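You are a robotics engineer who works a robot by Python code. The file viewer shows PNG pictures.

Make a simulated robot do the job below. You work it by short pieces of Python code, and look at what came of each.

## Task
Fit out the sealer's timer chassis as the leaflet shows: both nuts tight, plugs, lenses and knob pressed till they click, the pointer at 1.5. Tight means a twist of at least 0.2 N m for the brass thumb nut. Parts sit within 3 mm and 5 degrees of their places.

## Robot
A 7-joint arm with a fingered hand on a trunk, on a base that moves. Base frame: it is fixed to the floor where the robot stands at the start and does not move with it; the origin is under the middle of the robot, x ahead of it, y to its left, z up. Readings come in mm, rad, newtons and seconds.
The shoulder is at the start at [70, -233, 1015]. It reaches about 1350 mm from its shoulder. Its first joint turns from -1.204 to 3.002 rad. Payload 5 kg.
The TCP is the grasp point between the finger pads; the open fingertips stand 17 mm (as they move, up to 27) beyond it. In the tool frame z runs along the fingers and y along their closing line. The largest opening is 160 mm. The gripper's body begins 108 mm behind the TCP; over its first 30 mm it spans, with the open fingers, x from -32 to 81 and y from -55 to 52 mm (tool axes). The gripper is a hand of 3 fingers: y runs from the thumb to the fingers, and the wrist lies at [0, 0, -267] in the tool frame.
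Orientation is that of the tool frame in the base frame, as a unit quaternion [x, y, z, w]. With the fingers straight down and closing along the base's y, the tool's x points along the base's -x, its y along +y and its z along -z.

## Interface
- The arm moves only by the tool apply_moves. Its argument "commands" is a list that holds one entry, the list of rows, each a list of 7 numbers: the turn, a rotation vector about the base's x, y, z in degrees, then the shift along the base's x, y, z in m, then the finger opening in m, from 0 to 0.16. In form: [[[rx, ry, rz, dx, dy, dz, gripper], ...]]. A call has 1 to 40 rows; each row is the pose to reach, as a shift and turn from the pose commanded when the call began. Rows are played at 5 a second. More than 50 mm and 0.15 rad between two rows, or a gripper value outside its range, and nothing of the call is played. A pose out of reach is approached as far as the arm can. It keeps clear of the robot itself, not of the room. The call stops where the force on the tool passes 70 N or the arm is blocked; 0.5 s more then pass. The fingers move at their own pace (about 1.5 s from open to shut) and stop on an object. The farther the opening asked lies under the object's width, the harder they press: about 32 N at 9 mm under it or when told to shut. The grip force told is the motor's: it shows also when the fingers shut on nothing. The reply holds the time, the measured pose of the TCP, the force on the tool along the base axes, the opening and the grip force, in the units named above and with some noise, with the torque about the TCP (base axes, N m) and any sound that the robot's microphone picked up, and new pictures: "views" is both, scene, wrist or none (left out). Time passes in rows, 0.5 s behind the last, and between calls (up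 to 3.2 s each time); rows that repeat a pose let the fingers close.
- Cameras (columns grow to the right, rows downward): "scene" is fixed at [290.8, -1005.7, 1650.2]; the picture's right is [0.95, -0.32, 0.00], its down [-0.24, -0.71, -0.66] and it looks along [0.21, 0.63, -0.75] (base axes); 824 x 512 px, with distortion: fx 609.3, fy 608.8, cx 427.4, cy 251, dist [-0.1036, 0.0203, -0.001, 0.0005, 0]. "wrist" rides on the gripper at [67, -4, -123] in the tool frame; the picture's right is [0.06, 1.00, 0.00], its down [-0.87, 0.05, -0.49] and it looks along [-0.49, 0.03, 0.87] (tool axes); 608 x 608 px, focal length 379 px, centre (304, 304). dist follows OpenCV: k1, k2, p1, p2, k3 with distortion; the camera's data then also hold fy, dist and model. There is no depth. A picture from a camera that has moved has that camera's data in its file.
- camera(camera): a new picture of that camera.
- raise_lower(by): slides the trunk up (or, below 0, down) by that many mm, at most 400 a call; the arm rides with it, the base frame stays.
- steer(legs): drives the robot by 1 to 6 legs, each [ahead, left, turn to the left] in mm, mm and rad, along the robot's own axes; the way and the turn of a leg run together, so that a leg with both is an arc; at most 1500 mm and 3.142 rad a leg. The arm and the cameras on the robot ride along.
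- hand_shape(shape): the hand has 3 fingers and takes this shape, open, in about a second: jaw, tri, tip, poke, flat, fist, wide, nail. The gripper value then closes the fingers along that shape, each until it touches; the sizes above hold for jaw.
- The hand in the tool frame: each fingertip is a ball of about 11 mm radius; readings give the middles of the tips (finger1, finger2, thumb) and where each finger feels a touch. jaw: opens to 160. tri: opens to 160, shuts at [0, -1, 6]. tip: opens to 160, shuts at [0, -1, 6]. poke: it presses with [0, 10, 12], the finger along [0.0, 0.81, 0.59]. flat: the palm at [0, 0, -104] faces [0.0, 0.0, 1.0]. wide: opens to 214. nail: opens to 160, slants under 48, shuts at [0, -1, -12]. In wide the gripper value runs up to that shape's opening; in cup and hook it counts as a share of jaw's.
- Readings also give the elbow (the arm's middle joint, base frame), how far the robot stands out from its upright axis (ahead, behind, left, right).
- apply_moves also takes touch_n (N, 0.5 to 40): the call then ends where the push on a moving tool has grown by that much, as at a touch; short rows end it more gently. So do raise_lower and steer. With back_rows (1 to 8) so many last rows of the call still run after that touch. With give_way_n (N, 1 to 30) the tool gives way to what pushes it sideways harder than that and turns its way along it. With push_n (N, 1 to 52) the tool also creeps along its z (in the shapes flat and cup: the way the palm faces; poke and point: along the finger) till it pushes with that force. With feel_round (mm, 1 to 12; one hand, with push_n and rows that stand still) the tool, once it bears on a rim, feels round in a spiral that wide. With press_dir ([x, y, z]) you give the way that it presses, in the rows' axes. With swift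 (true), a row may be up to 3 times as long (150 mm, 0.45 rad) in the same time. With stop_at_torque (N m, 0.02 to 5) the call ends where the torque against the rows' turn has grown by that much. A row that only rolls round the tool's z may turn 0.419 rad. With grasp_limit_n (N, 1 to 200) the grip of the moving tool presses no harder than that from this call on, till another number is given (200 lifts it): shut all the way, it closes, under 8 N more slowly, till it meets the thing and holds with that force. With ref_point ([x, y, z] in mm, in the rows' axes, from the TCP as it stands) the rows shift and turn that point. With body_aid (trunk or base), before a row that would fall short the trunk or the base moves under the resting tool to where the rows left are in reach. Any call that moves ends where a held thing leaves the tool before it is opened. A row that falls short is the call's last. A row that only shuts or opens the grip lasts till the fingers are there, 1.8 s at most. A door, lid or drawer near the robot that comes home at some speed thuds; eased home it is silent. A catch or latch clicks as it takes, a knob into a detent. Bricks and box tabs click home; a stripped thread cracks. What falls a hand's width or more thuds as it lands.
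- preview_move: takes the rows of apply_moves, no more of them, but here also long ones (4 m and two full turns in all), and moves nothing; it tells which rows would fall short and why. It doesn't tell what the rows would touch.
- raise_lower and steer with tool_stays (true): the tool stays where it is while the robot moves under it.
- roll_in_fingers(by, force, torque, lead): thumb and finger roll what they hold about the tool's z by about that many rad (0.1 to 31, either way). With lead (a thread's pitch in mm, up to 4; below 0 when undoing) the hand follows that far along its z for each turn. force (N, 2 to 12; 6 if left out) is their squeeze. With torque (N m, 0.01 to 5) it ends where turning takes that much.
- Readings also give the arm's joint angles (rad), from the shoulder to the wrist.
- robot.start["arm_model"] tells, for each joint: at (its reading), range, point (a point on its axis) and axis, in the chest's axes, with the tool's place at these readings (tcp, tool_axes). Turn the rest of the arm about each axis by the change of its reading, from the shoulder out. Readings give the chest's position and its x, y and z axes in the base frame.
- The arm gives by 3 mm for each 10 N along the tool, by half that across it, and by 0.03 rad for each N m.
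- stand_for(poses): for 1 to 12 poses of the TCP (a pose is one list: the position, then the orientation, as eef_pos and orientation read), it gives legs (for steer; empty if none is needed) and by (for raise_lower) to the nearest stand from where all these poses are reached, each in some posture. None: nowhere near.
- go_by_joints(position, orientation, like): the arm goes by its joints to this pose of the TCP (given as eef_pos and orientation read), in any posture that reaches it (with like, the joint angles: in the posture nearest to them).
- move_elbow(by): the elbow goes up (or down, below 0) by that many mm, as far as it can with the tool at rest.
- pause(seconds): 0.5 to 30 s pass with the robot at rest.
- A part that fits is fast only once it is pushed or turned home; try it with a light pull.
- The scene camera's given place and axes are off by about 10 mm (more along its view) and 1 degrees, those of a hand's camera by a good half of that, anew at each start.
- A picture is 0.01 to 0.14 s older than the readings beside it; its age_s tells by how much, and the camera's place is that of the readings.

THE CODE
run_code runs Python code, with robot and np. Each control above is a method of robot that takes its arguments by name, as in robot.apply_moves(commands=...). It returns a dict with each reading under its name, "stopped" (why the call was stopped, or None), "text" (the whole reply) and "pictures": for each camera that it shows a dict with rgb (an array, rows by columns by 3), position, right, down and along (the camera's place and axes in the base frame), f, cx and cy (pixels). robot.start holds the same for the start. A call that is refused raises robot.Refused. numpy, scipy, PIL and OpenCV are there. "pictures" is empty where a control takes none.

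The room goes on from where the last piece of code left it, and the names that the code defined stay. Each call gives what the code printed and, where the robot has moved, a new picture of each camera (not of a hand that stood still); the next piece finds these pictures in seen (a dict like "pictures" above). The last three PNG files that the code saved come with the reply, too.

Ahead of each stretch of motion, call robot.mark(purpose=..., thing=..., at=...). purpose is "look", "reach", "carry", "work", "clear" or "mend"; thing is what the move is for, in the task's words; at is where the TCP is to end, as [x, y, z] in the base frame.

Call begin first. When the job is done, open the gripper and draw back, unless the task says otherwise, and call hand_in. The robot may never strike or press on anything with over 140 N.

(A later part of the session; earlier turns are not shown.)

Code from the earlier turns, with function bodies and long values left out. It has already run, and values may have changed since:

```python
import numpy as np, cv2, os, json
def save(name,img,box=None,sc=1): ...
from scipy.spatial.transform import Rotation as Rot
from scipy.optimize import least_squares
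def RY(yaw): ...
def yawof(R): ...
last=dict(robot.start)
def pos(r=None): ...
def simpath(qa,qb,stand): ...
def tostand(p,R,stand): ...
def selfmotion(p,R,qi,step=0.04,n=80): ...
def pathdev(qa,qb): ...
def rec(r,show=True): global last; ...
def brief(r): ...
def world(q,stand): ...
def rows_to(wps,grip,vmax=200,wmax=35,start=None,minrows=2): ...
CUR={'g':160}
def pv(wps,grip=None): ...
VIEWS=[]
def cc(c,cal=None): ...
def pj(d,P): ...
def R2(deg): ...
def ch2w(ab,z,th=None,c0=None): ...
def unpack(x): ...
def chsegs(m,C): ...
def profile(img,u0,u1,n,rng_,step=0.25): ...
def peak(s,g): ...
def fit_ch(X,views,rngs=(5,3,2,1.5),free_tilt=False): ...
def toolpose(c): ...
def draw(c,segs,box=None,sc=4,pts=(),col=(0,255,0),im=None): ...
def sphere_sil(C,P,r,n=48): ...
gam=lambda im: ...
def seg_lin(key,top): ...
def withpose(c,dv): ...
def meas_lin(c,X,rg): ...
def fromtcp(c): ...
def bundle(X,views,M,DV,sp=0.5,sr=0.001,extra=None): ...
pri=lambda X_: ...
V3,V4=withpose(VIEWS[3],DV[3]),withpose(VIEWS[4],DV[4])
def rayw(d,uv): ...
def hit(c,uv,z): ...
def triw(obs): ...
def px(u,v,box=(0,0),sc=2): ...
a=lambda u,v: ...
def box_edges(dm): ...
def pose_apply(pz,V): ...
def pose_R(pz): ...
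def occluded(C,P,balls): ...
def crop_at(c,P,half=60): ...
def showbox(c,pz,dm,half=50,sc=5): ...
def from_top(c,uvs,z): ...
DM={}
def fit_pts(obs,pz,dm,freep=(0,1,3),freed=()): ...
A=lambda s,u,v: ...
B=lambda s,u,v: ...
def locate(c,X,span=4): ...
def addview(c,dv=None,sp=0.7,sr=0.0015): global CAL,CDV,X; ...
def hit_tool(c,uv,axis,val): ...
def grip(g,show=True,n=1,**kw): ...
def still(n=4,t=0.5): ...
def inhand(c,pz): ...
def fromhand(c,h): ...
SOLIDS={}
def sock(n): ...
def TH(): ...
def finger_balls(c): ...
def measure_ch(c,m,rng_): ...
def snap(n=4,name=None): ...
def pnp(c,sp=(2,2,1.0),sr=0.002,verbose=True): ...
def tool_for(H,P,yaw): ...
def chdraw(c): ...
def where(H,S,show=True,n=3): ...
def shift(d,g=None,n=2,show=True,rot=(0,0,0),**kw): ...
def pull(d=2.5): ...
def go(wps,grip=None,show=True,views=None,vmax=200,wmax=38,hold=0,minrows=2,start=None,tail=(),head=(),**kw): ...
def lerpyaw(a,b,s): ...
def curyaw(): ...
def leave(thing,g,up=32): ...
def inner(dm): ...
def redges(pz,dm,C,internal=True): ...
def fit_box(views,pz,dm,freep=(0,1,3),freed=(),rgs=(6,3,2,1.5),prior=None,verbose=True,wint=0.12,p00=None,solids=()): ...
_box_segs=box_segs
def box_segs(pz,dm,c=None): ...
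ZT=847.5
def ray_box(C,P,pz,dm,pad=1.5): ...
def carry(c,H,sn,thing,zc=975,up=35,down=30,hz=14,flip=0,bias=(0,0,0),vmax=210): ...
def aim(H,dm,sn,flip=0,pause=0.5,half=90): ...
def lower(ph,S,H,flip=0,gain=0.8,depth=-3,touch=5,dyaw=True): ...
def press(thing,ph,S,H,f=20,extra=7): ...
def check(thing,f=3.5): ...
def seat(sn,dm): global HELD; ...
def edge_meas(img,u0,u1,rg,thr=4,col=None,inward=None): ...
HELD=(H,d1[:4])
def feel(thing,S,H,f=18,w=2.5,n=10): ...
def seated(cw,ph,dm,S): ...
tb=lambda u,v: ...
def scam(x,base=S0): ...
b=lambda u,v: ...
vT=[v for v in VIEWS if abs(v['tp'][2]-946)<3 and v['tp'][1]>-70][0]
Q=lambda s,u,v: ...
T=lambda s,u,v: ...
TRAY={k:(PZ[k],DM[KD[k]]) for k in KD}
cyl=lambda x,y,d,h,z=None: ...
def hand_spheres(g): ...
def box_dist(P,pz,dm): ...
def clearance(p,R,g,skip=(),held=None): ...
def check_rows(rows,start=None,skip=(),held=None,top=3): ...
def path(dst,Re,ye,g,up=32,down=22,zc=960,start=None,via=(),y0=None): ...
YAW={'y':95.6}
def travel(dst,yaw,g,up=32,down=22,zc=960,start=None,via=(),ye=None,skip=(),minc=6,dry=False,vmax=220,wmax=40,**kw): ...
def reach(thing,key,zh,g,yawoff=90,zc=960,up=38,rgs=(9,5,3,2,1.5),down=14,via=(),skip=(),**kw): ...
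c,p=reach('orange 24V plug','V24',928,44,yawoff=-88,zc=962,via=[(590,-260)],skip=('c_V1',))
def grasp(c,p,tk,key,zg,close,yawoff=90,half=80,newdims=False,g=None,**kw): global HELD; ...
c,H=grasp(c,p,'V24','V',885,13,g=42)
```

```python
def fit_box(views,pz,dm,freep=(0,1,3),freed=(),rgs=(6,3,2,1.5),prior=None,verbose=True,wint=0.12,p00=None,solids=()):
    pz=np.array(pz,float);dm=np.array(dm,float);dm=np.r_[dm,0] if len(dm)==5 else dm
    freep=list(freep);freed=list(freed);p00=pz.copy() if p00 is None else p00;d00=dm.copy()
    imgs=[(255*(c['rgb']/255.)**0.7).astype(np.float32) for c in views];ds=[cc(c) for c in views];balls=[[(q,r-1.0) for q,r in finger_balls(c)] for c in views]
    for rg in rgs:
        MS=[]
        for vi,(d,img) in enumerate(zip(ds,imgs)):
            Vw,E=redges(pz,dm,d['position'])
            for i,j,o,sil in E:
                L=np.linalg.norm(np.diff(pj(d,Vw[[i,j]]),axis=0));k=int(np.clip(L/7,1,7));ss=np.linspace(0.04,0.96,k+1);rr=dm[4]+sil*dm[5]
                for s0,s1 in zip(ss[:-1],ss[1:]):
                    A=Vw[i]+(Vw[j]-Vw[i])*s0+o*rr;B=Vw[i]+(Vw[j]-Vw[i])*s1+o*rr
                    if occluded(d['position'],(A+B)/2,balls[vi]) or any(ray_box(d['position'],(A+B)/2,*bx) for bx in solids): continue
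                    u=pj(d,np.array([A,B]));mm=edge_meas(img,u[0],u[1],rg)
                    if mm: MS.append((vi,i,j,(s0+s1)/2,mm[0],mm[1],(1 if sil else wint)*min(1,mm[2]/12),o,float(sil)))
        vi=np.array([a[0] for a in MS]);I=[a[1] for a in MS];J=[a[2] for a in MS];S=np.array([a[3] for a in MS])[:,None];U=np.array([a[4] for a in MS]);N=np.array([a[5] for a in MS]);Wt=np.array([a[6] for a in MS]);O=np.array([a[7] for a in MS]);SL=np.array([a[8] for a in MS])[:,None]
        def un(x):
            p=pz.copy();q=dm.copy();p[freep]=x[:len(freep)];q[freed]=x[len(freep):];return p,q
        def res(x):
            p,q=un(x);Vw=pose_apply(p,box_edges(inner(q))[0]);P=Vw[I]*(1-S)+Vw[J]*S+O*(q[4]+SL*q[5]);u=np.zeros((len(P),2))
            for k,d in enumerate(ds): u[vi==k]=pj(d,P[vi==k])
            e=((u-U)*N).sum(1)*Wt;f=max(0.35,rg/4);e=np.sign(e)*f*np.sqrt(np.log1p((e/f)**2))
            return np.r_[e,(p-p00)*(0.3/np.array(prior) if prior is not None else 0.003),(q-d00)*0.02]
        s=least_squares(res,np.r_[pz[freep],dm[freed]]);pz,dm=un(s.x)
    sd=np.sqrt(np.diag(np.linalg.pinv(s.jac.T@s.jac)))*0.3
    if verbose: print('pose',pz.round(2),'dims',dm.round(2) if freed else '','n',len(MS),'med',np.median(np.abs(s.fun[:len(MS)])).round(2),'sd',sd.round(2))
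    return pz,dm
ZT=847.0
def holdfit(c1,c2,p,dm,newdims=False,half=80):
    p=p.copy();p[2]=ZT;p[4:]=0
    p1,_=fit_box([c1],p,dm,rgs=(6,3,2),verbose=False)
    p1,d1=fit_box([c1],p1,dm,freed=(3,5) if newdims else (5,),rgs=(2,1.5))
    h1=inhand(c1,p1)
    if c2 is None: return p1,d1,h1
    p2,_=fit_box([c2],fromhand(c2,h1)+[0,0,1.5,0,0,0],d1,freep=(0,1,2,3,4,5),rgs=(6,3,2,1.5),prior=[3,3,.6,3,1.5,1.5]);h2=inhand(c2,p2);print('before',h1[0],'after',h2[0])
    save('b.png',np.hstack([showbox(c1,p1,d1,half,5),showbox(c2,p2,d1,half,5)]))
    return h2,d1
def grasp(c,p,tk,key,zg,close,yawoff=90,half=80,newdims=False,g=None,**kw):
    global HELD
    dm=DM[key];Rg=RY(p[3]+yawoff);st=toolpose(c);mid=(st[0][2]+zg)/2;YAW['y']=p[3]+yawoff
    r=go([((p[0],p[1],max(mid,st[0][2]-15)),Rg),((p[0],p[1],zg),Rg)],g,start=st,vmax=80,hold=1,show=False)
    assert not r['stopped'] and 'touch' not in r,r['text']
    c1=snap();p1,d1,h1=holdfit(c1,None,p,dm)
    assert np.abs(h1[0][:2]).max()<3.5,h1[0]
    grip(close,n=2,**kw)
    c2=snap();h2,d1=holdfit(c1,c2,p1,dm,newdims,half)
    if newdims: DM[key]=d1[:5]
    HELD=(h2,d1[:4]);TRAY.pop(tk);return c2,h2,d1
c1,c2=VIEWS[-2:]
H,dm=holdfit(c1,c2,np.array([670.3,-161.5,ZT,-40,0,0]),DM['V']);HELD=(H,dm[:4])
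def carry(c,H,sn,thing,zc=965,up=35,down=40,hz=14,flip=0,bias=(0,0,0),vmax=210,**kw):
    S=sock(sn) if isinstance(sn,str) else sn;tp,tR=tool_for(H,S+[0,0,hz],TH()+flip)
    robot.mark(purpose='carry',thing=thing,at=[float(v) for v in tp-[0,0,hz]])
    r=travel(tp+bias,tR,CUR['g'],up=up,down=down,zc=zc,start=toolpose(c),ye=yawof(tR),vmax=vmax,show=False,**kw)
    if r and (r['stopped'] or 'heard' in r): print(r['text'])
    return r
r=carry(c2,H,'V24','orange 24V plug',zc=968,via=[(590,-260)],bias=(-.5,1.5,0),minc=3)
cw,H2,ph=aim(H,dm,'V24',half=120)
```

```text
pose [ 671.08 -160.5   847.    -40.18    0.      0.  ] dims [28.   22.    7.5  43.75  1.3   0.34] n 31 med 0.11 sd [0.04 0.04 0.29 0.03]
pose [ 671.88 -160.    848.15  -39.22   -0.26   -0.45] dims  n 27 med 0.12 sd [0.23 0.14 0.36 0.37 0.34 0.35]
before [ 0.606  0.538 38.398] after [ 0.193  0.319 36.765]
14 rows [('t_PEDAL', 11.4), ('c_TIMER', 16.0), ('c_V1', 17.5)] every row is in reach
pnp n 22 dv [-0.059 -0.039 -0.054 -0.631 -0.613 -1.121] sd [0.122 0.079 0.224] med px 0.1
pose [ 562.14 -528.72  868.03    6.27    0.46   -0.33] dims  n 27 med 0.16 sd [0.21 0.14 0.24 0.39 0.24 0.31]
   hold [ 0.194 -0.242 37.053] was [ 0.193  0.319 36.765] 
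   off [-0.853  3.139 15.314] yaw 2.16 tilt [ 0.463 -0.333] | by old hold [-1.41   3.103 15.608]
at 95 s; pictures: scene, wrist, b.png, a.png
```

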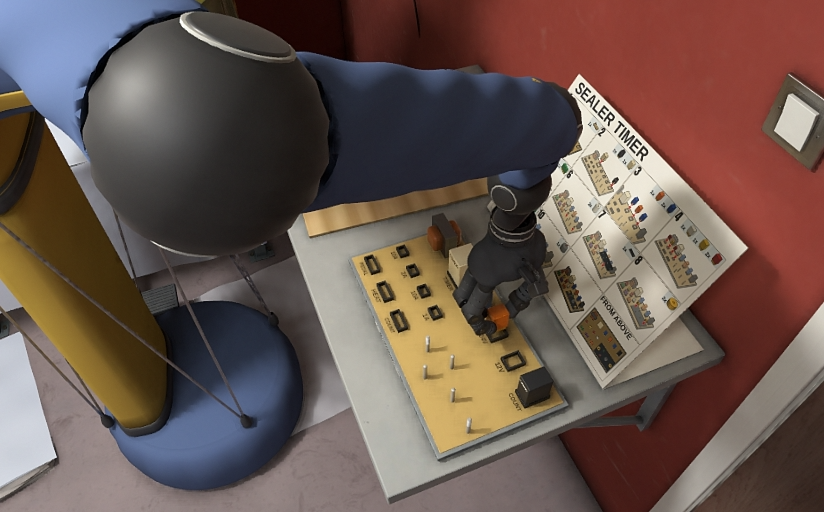

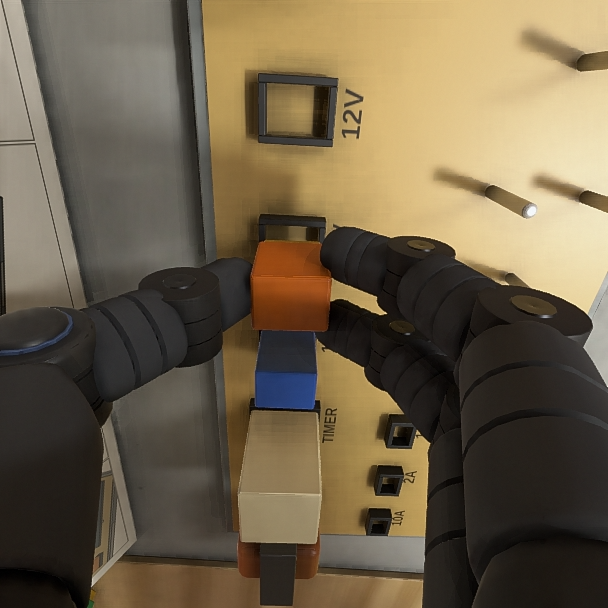

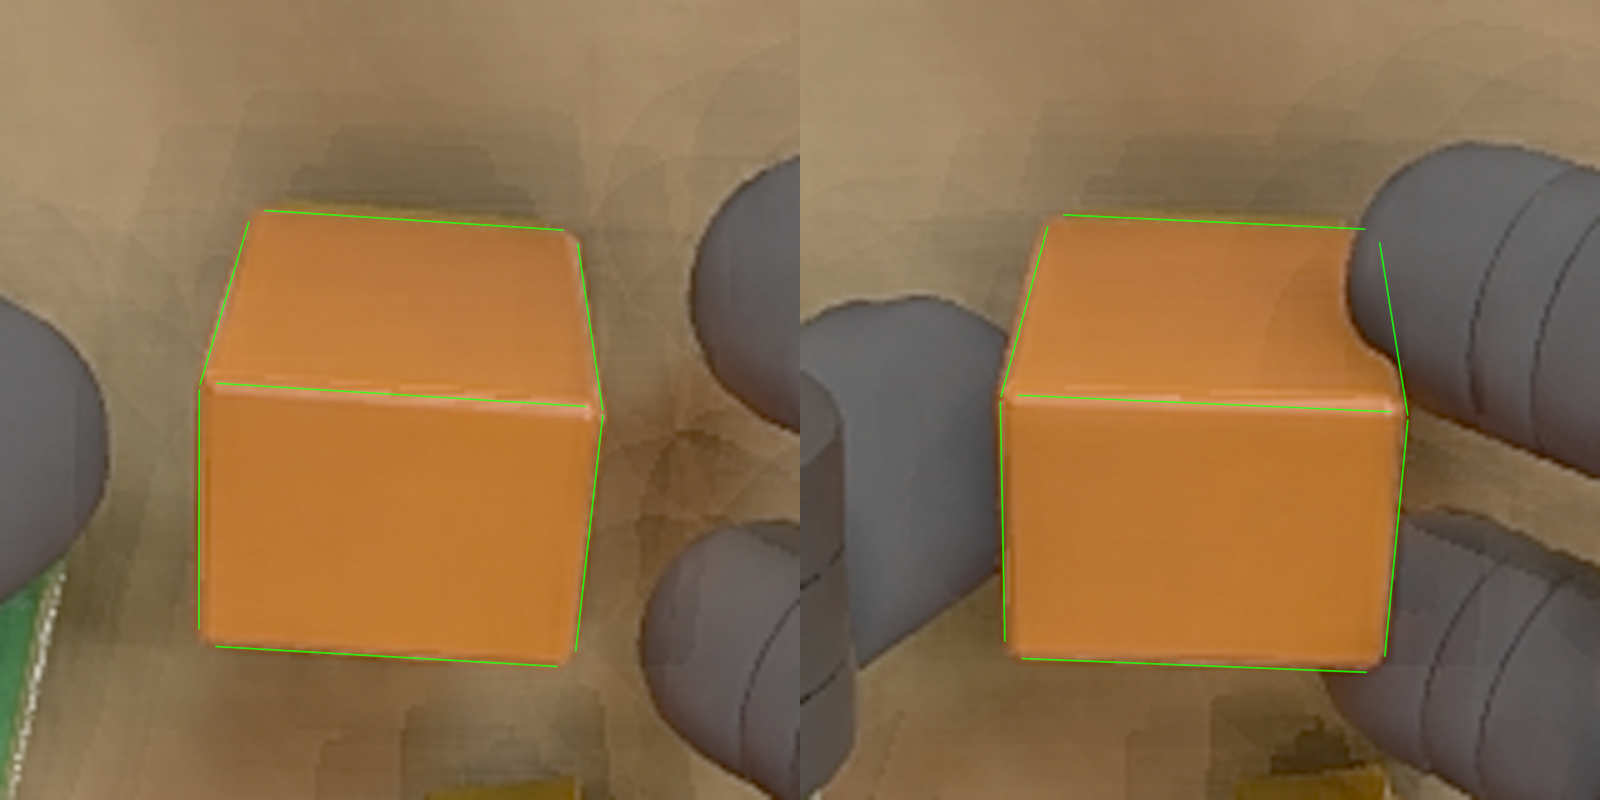

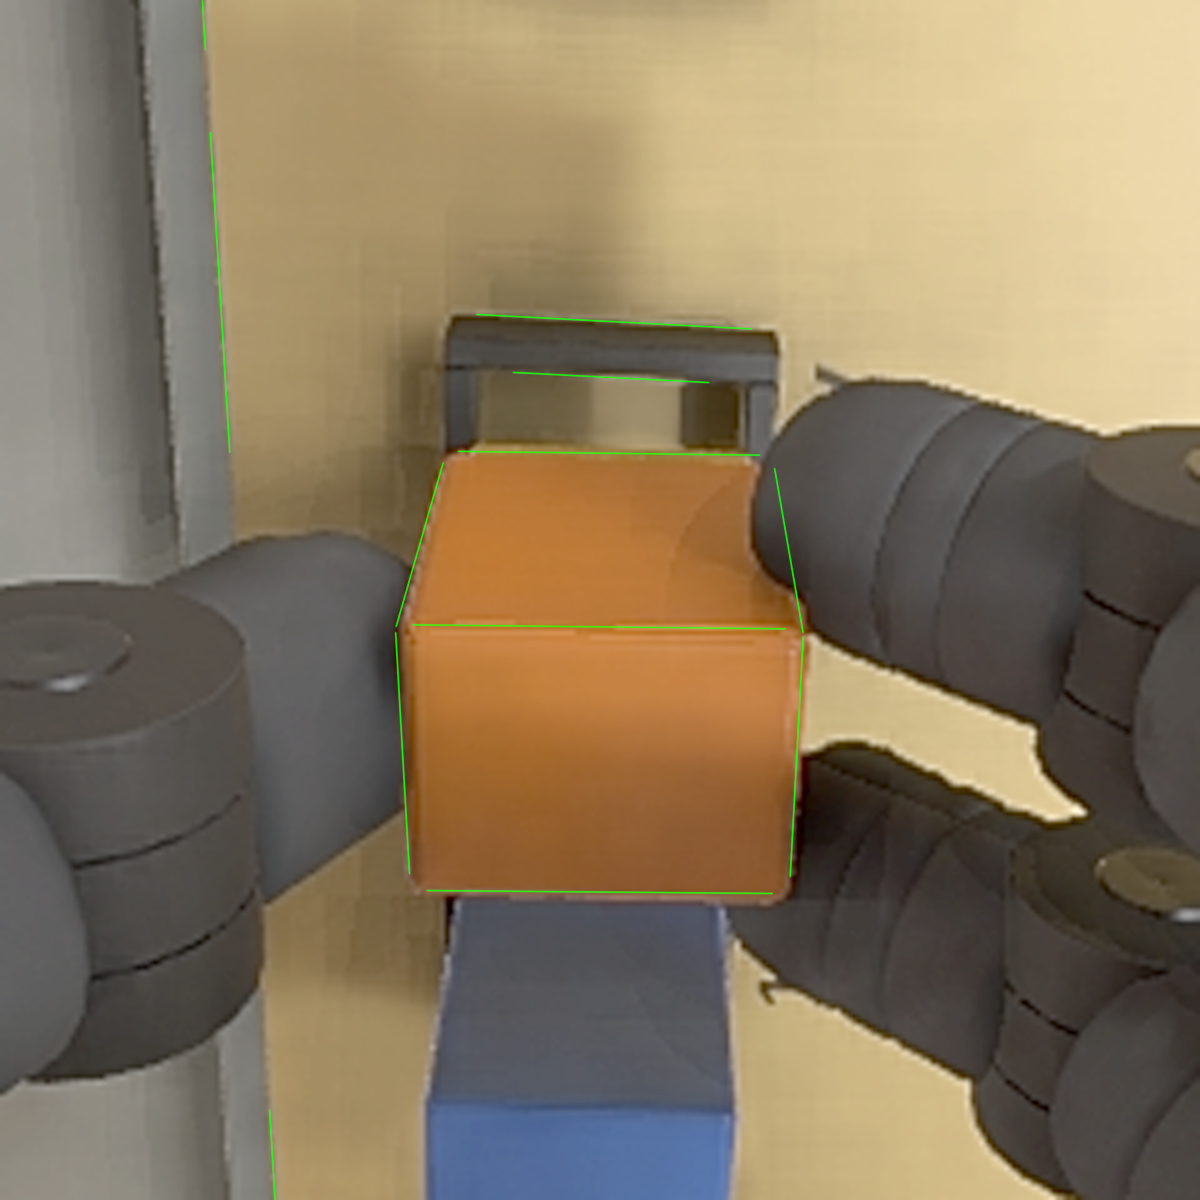

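```python
ph=fromhand(cw,H);print(ph)
cw,ph=lower(ph,sock('V24'),H,gain=0.85)
```

```text
[ 561.582 -528.755  868.328    4.286   -0.362   -0.077]
lower: [-0.9, -0.4, -0.5] None stopped in row 5: the force on the tool changed by as much as was asked; the commanded pose now lies on the row's line, as far along as the tool got
pnp n 21 dv [-0.027 -0.007  0.105 -0.544 -1.197 -0.099] sd [0.105 0.07  0.244] med px 0.08
   off [-0.334 -2.157  7.754] yaw 0.15 tilt [-0.303 -0.088] | cam [ 563.855 -532.424  897.332] rd [ 565.1 -533.   897.2]
at 96 s; pictures: scene, wrist
```

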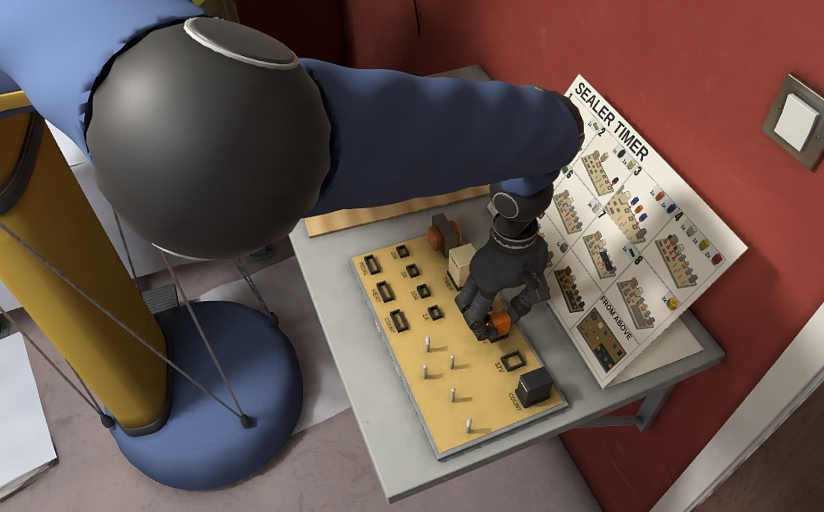

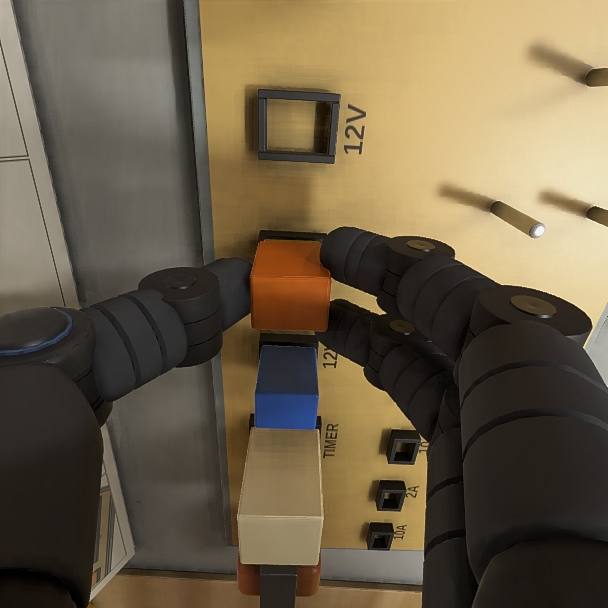

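```python
r,cw,ph=feel('24V plug',sock('V24'),H,w=3)
p=seated(cw,ph,dm,sock('V24'))
```

```text
feel: 3.7 s [-1.5, 1.3, 1.0] [-0.1, 1.6, -7.7] snap stopped in row 10: it sank and bears again, or is held from two sides; the commanded pose is now the measured one 24.9
pnp n 20 dv [ 0.036  0.026  0.054  0.11  -0.221 -0.533] sd [0.09  0.068 0.203] med px 0.08
   off [-0.724  0.364 -0.199] yaw -0.02 tilt [0.493 0.163] | cam [ 563.009 -531.38   889.809] rd [ 563.3 -532.2  889.2]
   by picture [-0.063  1.404 -2.54 ] [ 4.604  0.733 -0.576]
at 100 s; pictures: scene, wrist, a.png
```

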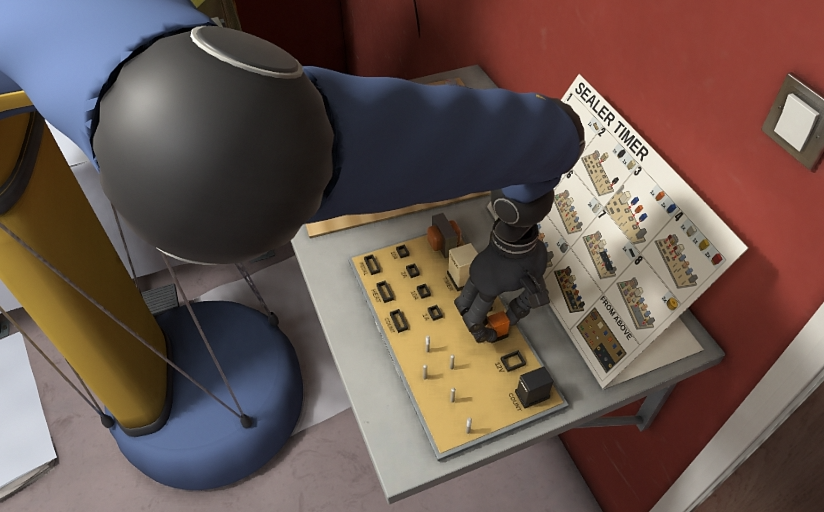

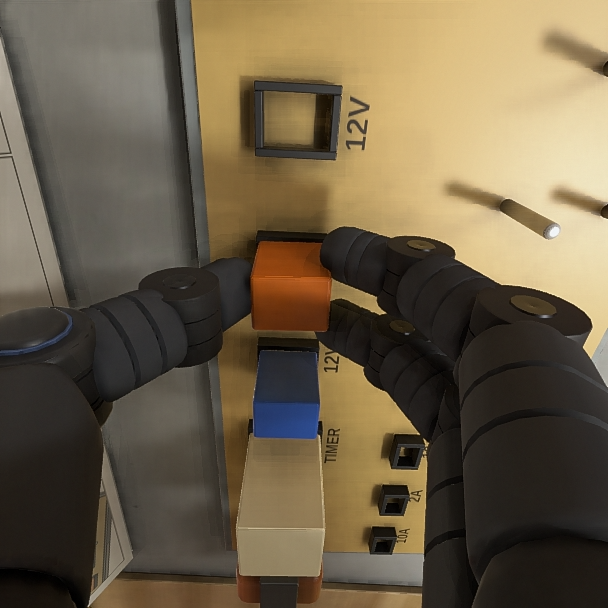

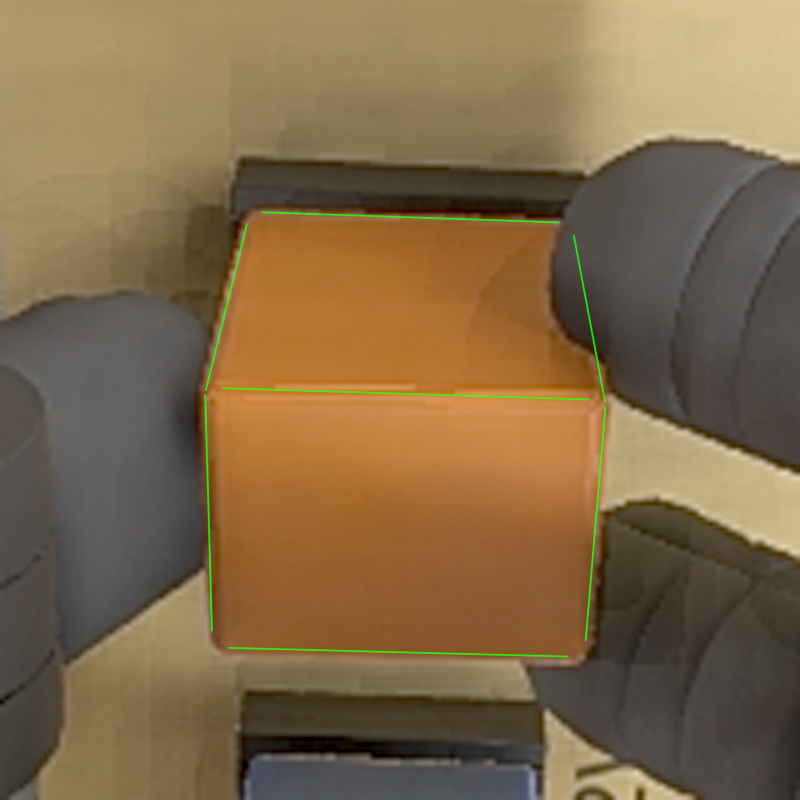

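```python
def travel(dst,yaw,g,up=32,down=22,zc=960,start=None,via=(),ye=None,skip=(),minc=6,dry=False,vmax=220,wmax=40,slow=(),show=False,**kw):
    Re=yaw if isinstance(yaw,Rot) else RY(yaw);ye=yaw if ye is None else ye
    e=sum(slow);W,G=path(np.array(dst,float)+[0,0,e],Re,ye,g,up,max(down-e,6),zc,start,via)
    rows=rows_to(W,G,vmax,wmax,start=start)
    for d in slow: rw=list(rows[-1]);rw[5]-=d/1000;rows.append(rw)
    cl=check_rows(rows,start,skip,HELD and (HELD[0],HELD[1]))
    pr=robot.preview_move(commands=[rows])['text'].split('\n')[0] if len(rows)<=40 else 'too long'
    print(len(rows),'rows',cl,pr)
    if dry: return
    assert cl[0][1]>=minc and pr.startswith('every row')
    r=robot.apply_moves(commands=[rows],**kw);CUR['g']=rows[-1][6]*1000;YAW['y']=ye;return rec(r,show)
def tug(thing,d=None):
    robot.mark(purpose='work',thing='light pull on the '+thing,at=[float(v) for v in pos()+[0,0,1]])
    fz=last['contact_force'][2]
    r=pull(d if d else (2.2 if last['stopped'] else max(fz,0)/2.0+1.6));assert r['mean force'][2]<-1.5
tug('24V plug');seat('V24',DM['V']);leave('orange 24V plug',44)
TRAY['V_b'][0][3]-=180
c,p=reach('second blue 12V plug','V_b',926,46,zc=962,skip=('c_V24',))
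```

```text
pull: force [-0.9, 1.44, -3.58] [-0.2, -0.4, -5.3] dz 0.2 None None
15 rows [('c_V1', 23.8), ('t_V_b', 24.2), ('c_TIMER', 30.3)] every row is in reach
[1.466, 0.429, -2.058, 2.255, -1.208, -0.403, 1.086] 45.1
pose [399.97 -82.68 847.5  -54.82   0.     0.  ] dims  n 31 med 0.31 sd [0.07 0.06 0.43]
at 107 s; pictures: scene, wrist, a.png
```

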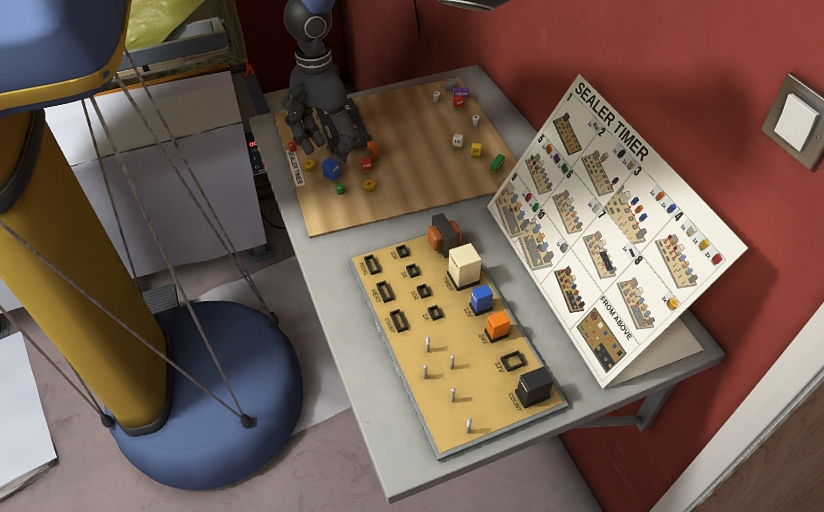

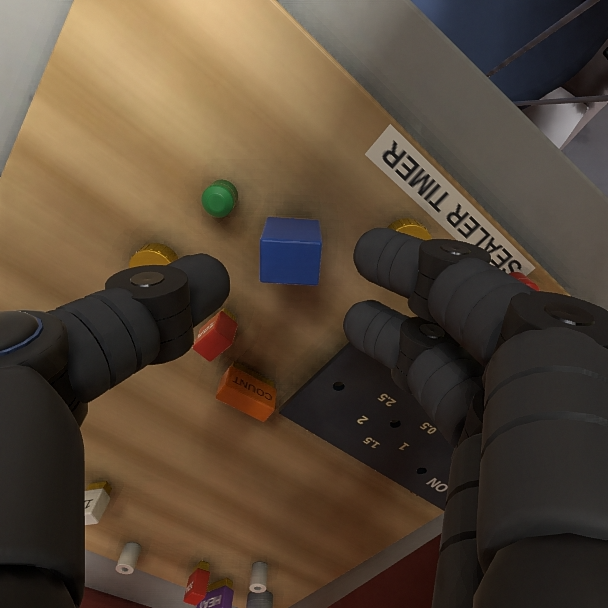

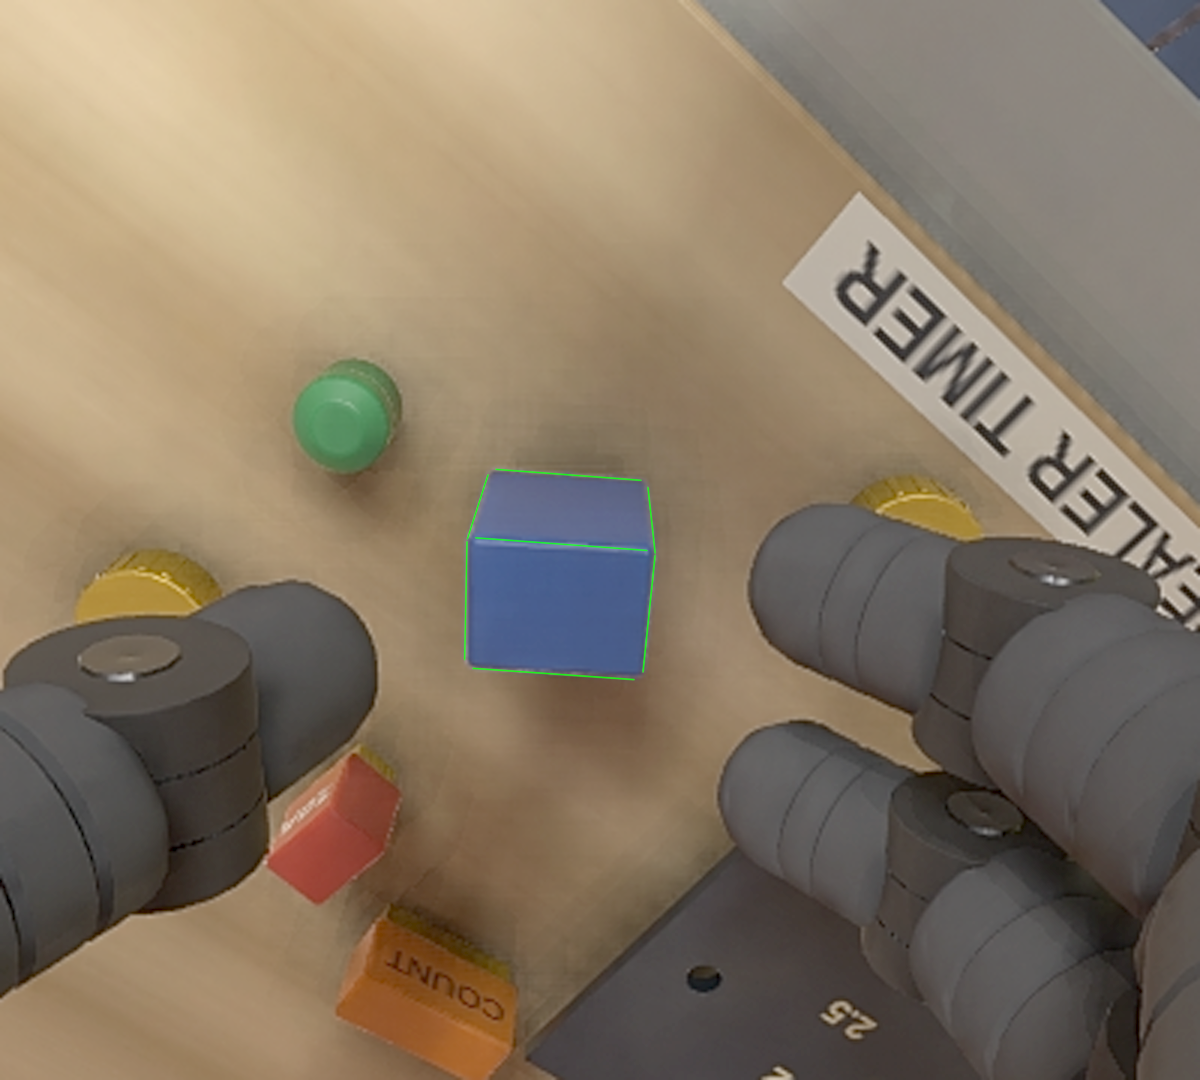

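```python
def aim(H,dm,sn,flip=0,pause=0.5,half=110):
    S=sock(sn);c=still(4,pause) if pause else snap();cw,dv=pnp(c);ph=fromhand(cw,H)
    p2,_=fit_box([cw],ph,dm,freep=(0,1,2,3,4,5),rgs=(3,2,1.5),prior=[1,1,.3,1,.4,.4],verbose=False)
    print('   off',ph[:3]-S,'yaw',round((ph[3]-TH()-flip+180)%360-180,2),'tilt',ph[4:],'| refit differs by',p2-ph,'rd',pos())
    save('a.png',gam(draw(cw,chdraw(cw)+box_segs(ph,dm,cw),crop_at(cw,ph[:3]+[0,0,dm[3]/3],half),5)))
    return cw,ph,p2
c,H,dm=grasp(c,p,'V_b','V',884,13)
r=carry(c,H,'V2','second blue 12V plug',zc=965,hz=16,slow=(6,4,3,2),minc=3)
cw,ph,p2=aim(H,dm,'V2')
```

```text
pose [398.8  -82.49 847.   -54.11   0.     0.  ] dims [28.   22.    7.5  43.75  1.3  -0.13] n 40 med 0.12 sd [0.04 0.03 0.24 0.02]
clock: 109.0 | eef_pos: [400.4, -81.1, 886.0] | contact_force: [-0.6, 0.5, -0.8] | mean force: [0.02, -0.09, 0.29] | torque: [0.02, -0.02, -0.03] | grip_width: 24.7 | grip_force: 32.1 | shape: tip | fingertips: [[15.2, 22.8, 5.8], [-15.0, 22.4, 5.5], [0.7, -20.7, 2.9]] | touch: [[10.7, 15.6, 5.3], [-11.1, 16.0, 5.9], [0.8, -11.5, 4.1]] | joint angles: [1.4, 0.426, -2.08, 2.19, -1.176, -0.463, 1.038] | joints allow a turn about the tool's z of: [1.92, -4.014] | stops so far: 1 | yaw 35.38 tilt [ 0.253 -0.04 ]
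pose [398.8  -82.49 847.   -54.11   0.     0.  ] dims [28.   22.    7.5  43.75  1.3  -0.13] n 40 med 0.12 sd [0.04 0.03 0.24 0.02]
pose [397.6  -81.71 849.74 -53.9   -0.19  -1.72] dims  n 35 med 0.08 sd [0.15 0.14 0.28 0.31 0.25 0.28]
before [ 0.208 -0.787 37.275] after [ 0.942  0.761 34.703]
21 rows [('c_TIMER', 15.8), ('c_V24', 18.2), ('c_COUNT', 21.9)] every row is in reach
pnp n 27 dv [-0.083 -0.028  0.069  0.222 -0.389 -0.854] sd [0.144 0.102 0.224] med px 0.07
   off [ 1.353 -0.681 14.36 ] yaw -0.32 tilt [ 0.    -0.154] | refit differs by [ 0.493  0.102  0.21   0.815 -0.229 -0.354] rd [ 569.9 -586.8  902. ]
at 115 s; pictures: scene, wrist, b.png, a.png
```

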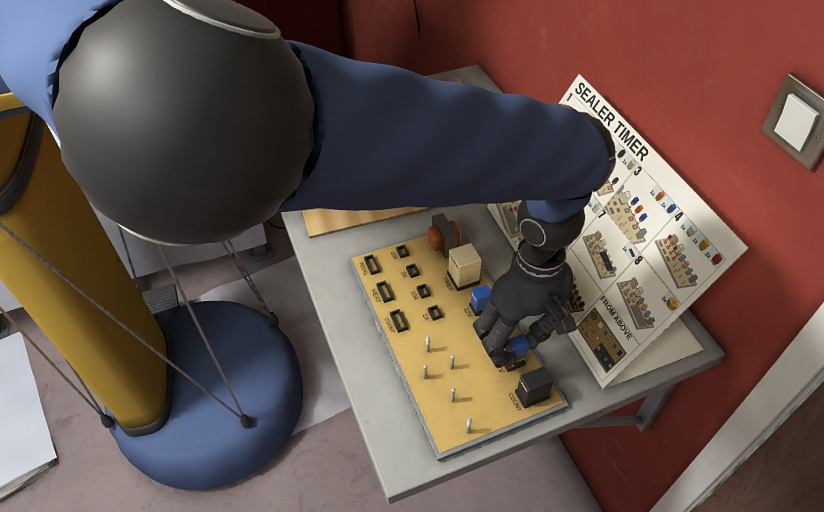

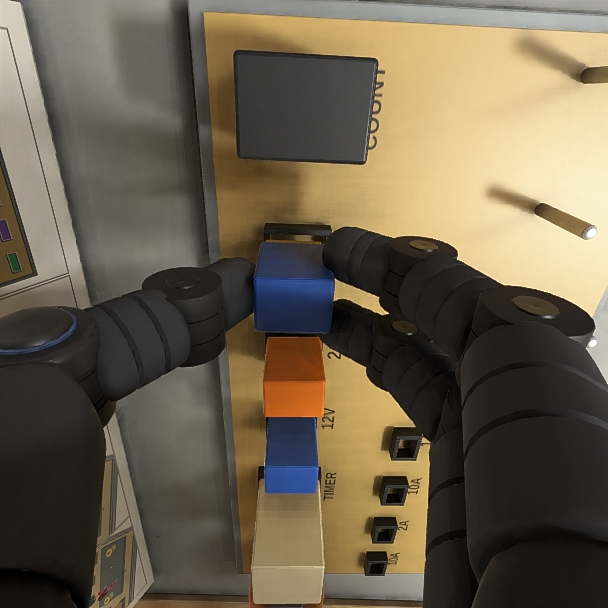

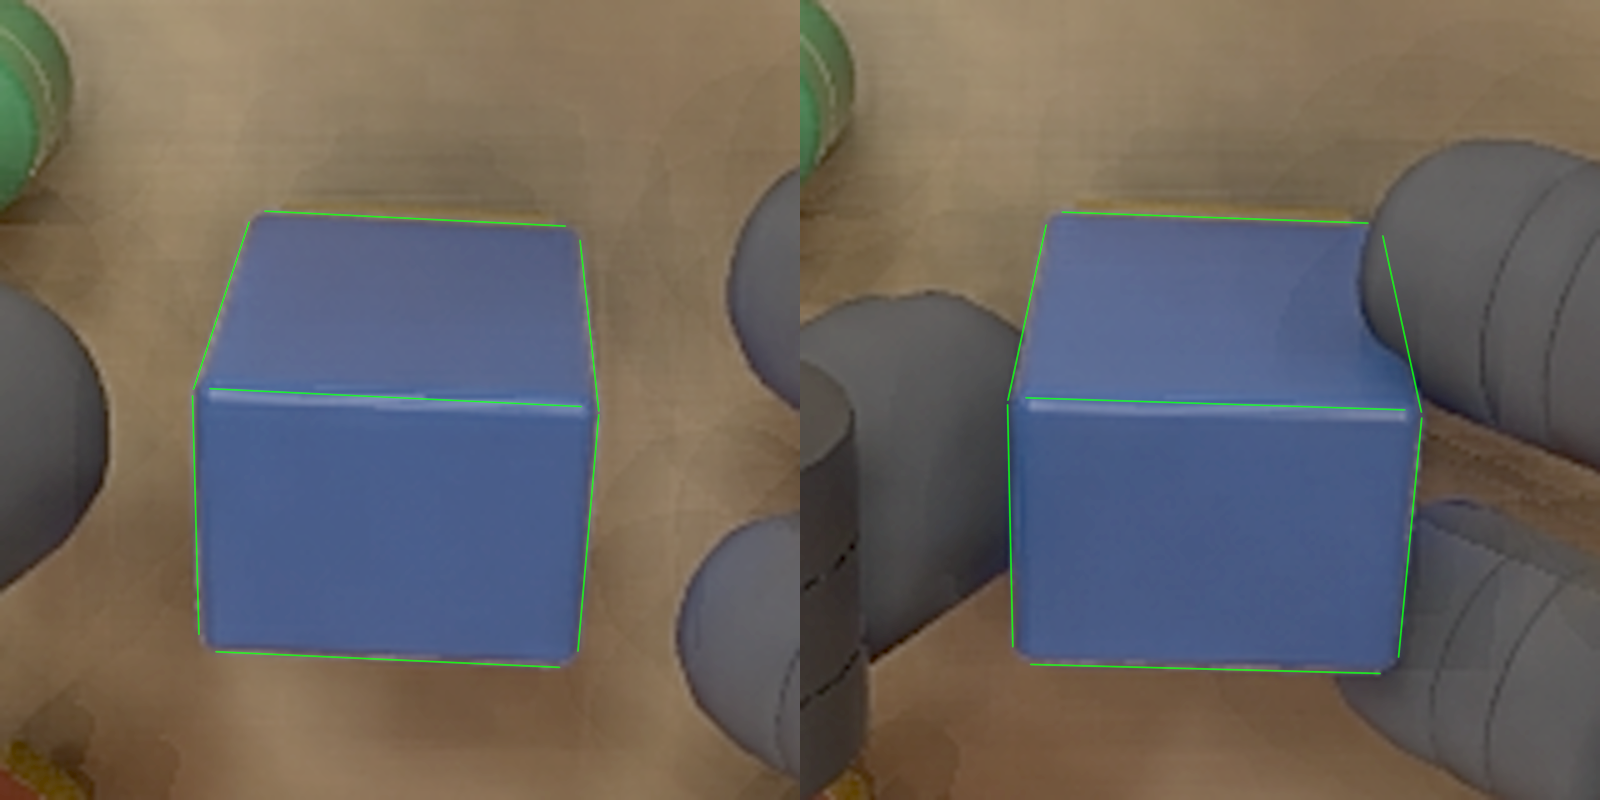

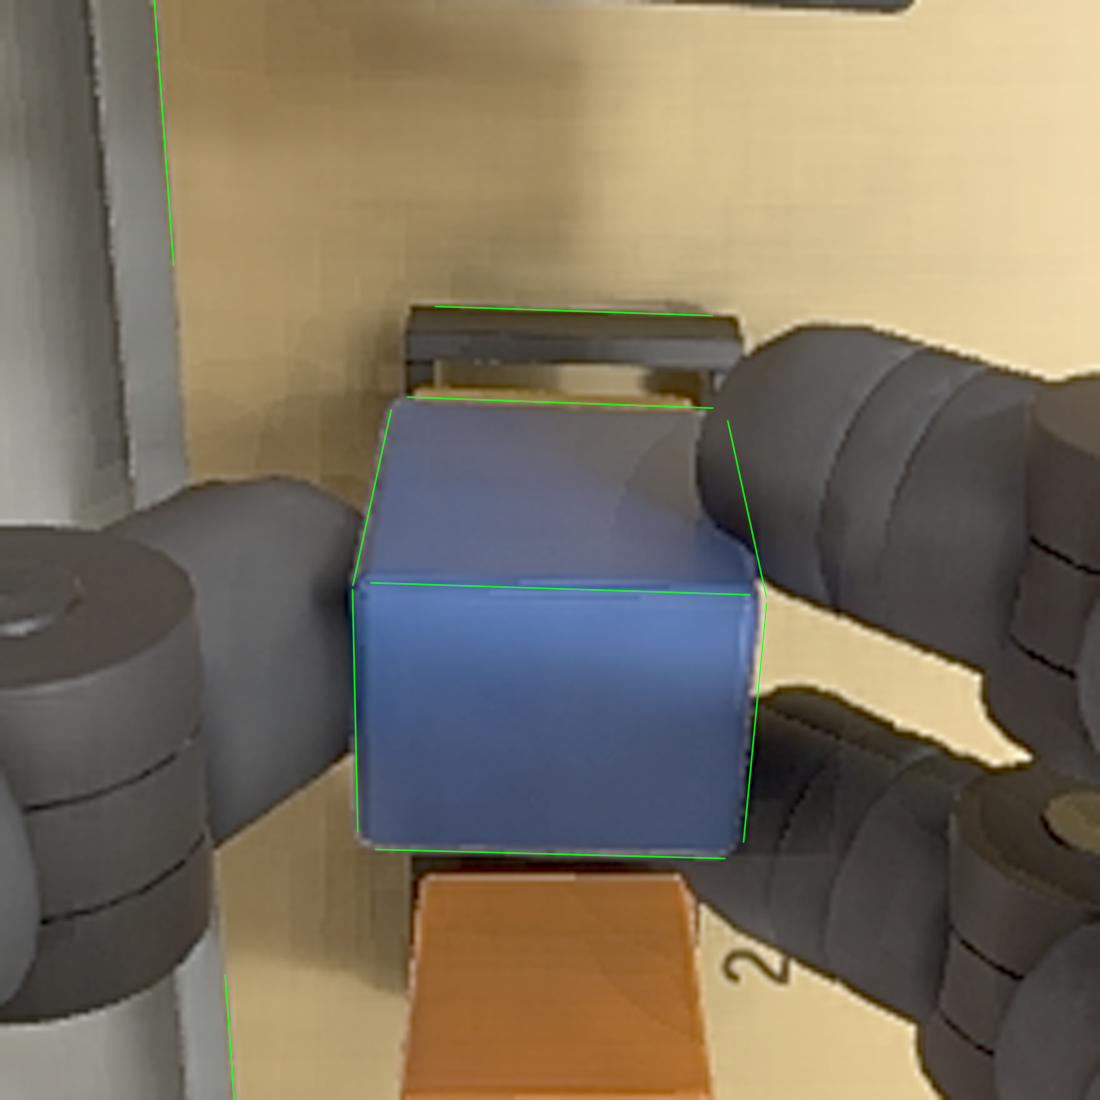

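```python
def lower(ph,S,H,flip=0,gain=0.8,depth=-2,touch=5,rim=7.7,show=True):
    off=ph[:3]-S;g=CUR['g']/1000;rows=[]
    dy=-((ph[3]-TH()-flip+180)%360-180)
    if abs(dy)<0.5: dy=0
    gap=off[2]-rim-1.5
    zs=list(-gap*np.array([.2,.45,.72,1.0]))
    while zs[-1]>depth-off[2]+0.1: zs.append(max(zs[-1]-2.2,depth-off[2]))
    for i,z in enumerate(zs):
        s=min(1,(i+1)/3);rows.append([0,0,dy*s,-off[0]*gain*s/1000,-off[1]*gain*s/1000,z/1000,g])
    r=robot.apply_moves(commands=[[[float(a) for a in rw] for rw in rows]],touch_n=touch);rec(r,False)
    print('lower: asked',(-off[:2]*gain).round(2),r['contact_force'],r.get('heard'),r['stopped'] and r['stopped'][:18])
    return where(H,S)
def blend(cw,ph,p2,w=0.6):
    p=ph+(p2-ph)*w;return inhand(cw,p),p
H,ph=blend(cw,ph,p2)
cw,ph=lower(ph,sock('V2'),H)
```

```text
lower: asked [-1.32  0.5 ] [-0.9, -0.9, 0.2] None stopped in row 7: 
pnp n 25 dv [-0.078  0.014  0.019 -0.132  0.229  0.318] sd [0.13  0.093 0.216] med px 0.08
   off [0.031 0.157 6.782] yaw 0.18 tilt [-0.207 -0.225] | cam [ 568.513 -587.052  893.728] rd [ 568.7 -586.7  893.7]
at 117 s; pictures: scene, wrist
```

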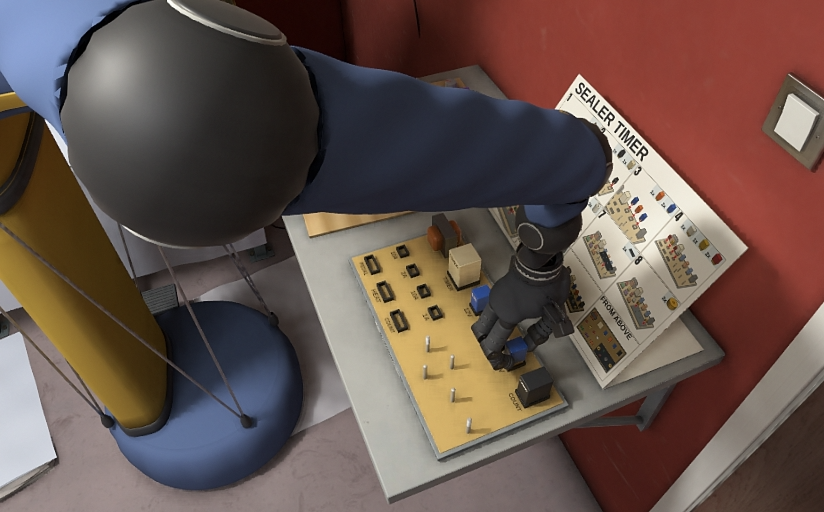

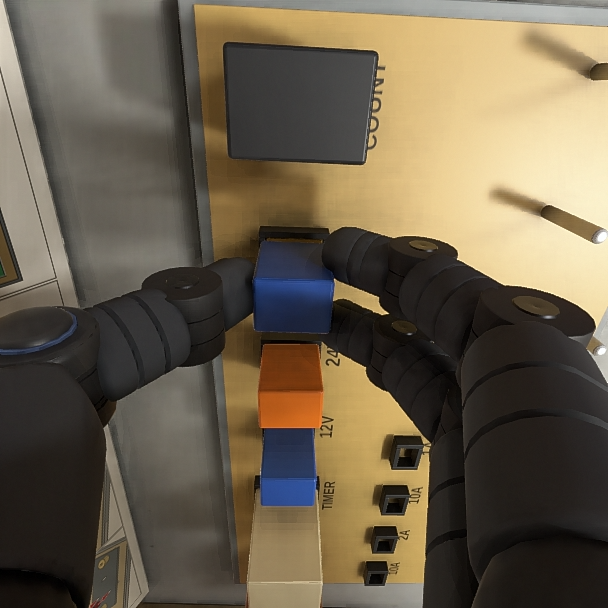

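```python
r,cw,ph=press('12V plug',ph,sock('V2'),H,extra=6)
assert r.get('heard')=='snap'
tug('12V plug')
c=VIEWS[-2]
for nm,uv,xv in[('f1 dip',(421.5,245),26),('f1 pip',(534,305),28),('f2 dip',(404,327),-4),('th dip',(182,285),12.5),('th pip',(22,324),15)]:
    print(nm,hit_tool(c,uv,0,xv))
print(c['tips'])
# transformer from the views
v17,_=pnp(VIEWS[17],verbose=False)
save('a.png',gam(c['rgb']),(0,200,608,608),2.5)
save('b.png',gam(draw(V3,_box_segs(SOLIDS['trafo'][0],SOLIDS['trafo'][1]),(240,240,370,370),6)))
save('c.png',gam(draw(v17,_box_segs(SOLIDS['trafo'][0],SOLIDS['trafo'][1]),(210,335,350,485),6)))
```

```text
press: [-2.5, -3.6, 15.9] snap None 25.0
pnp n 22 dv [-0.038  0.011  0.058  0.017 -1.156 -1.79 ] sd [0.128 0.092 0.232] med px 0.11
   off [ 0.345 -0.32   0.602] yaw 0.19 tilt [-0.139 -0.241] | cam [ 568.673 -586.185  889.659] rd [ 568.7 -587.7  888.7]
pull: force [-3.6, 0.01, -2.86] [-2.8, -0.8, -3.7] dz 1.0 None None
f1 dip [26.    41.556 -8.888]
f1 pip [ 28.     55.258 -50.017]
f2 dip [ -4.     41.243 -10.404]
th dip [ 12.5   -32.476 -19.468]
th pip [ 15.    -61.106 -48.706]
[[ 15.   22.3   4.6]
 [-15.   22.4   5.5]
 [ -0.6 -21.    4. ]]
at 119 s; pictures: scene, wrist, a.png, b.png, c.png
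```

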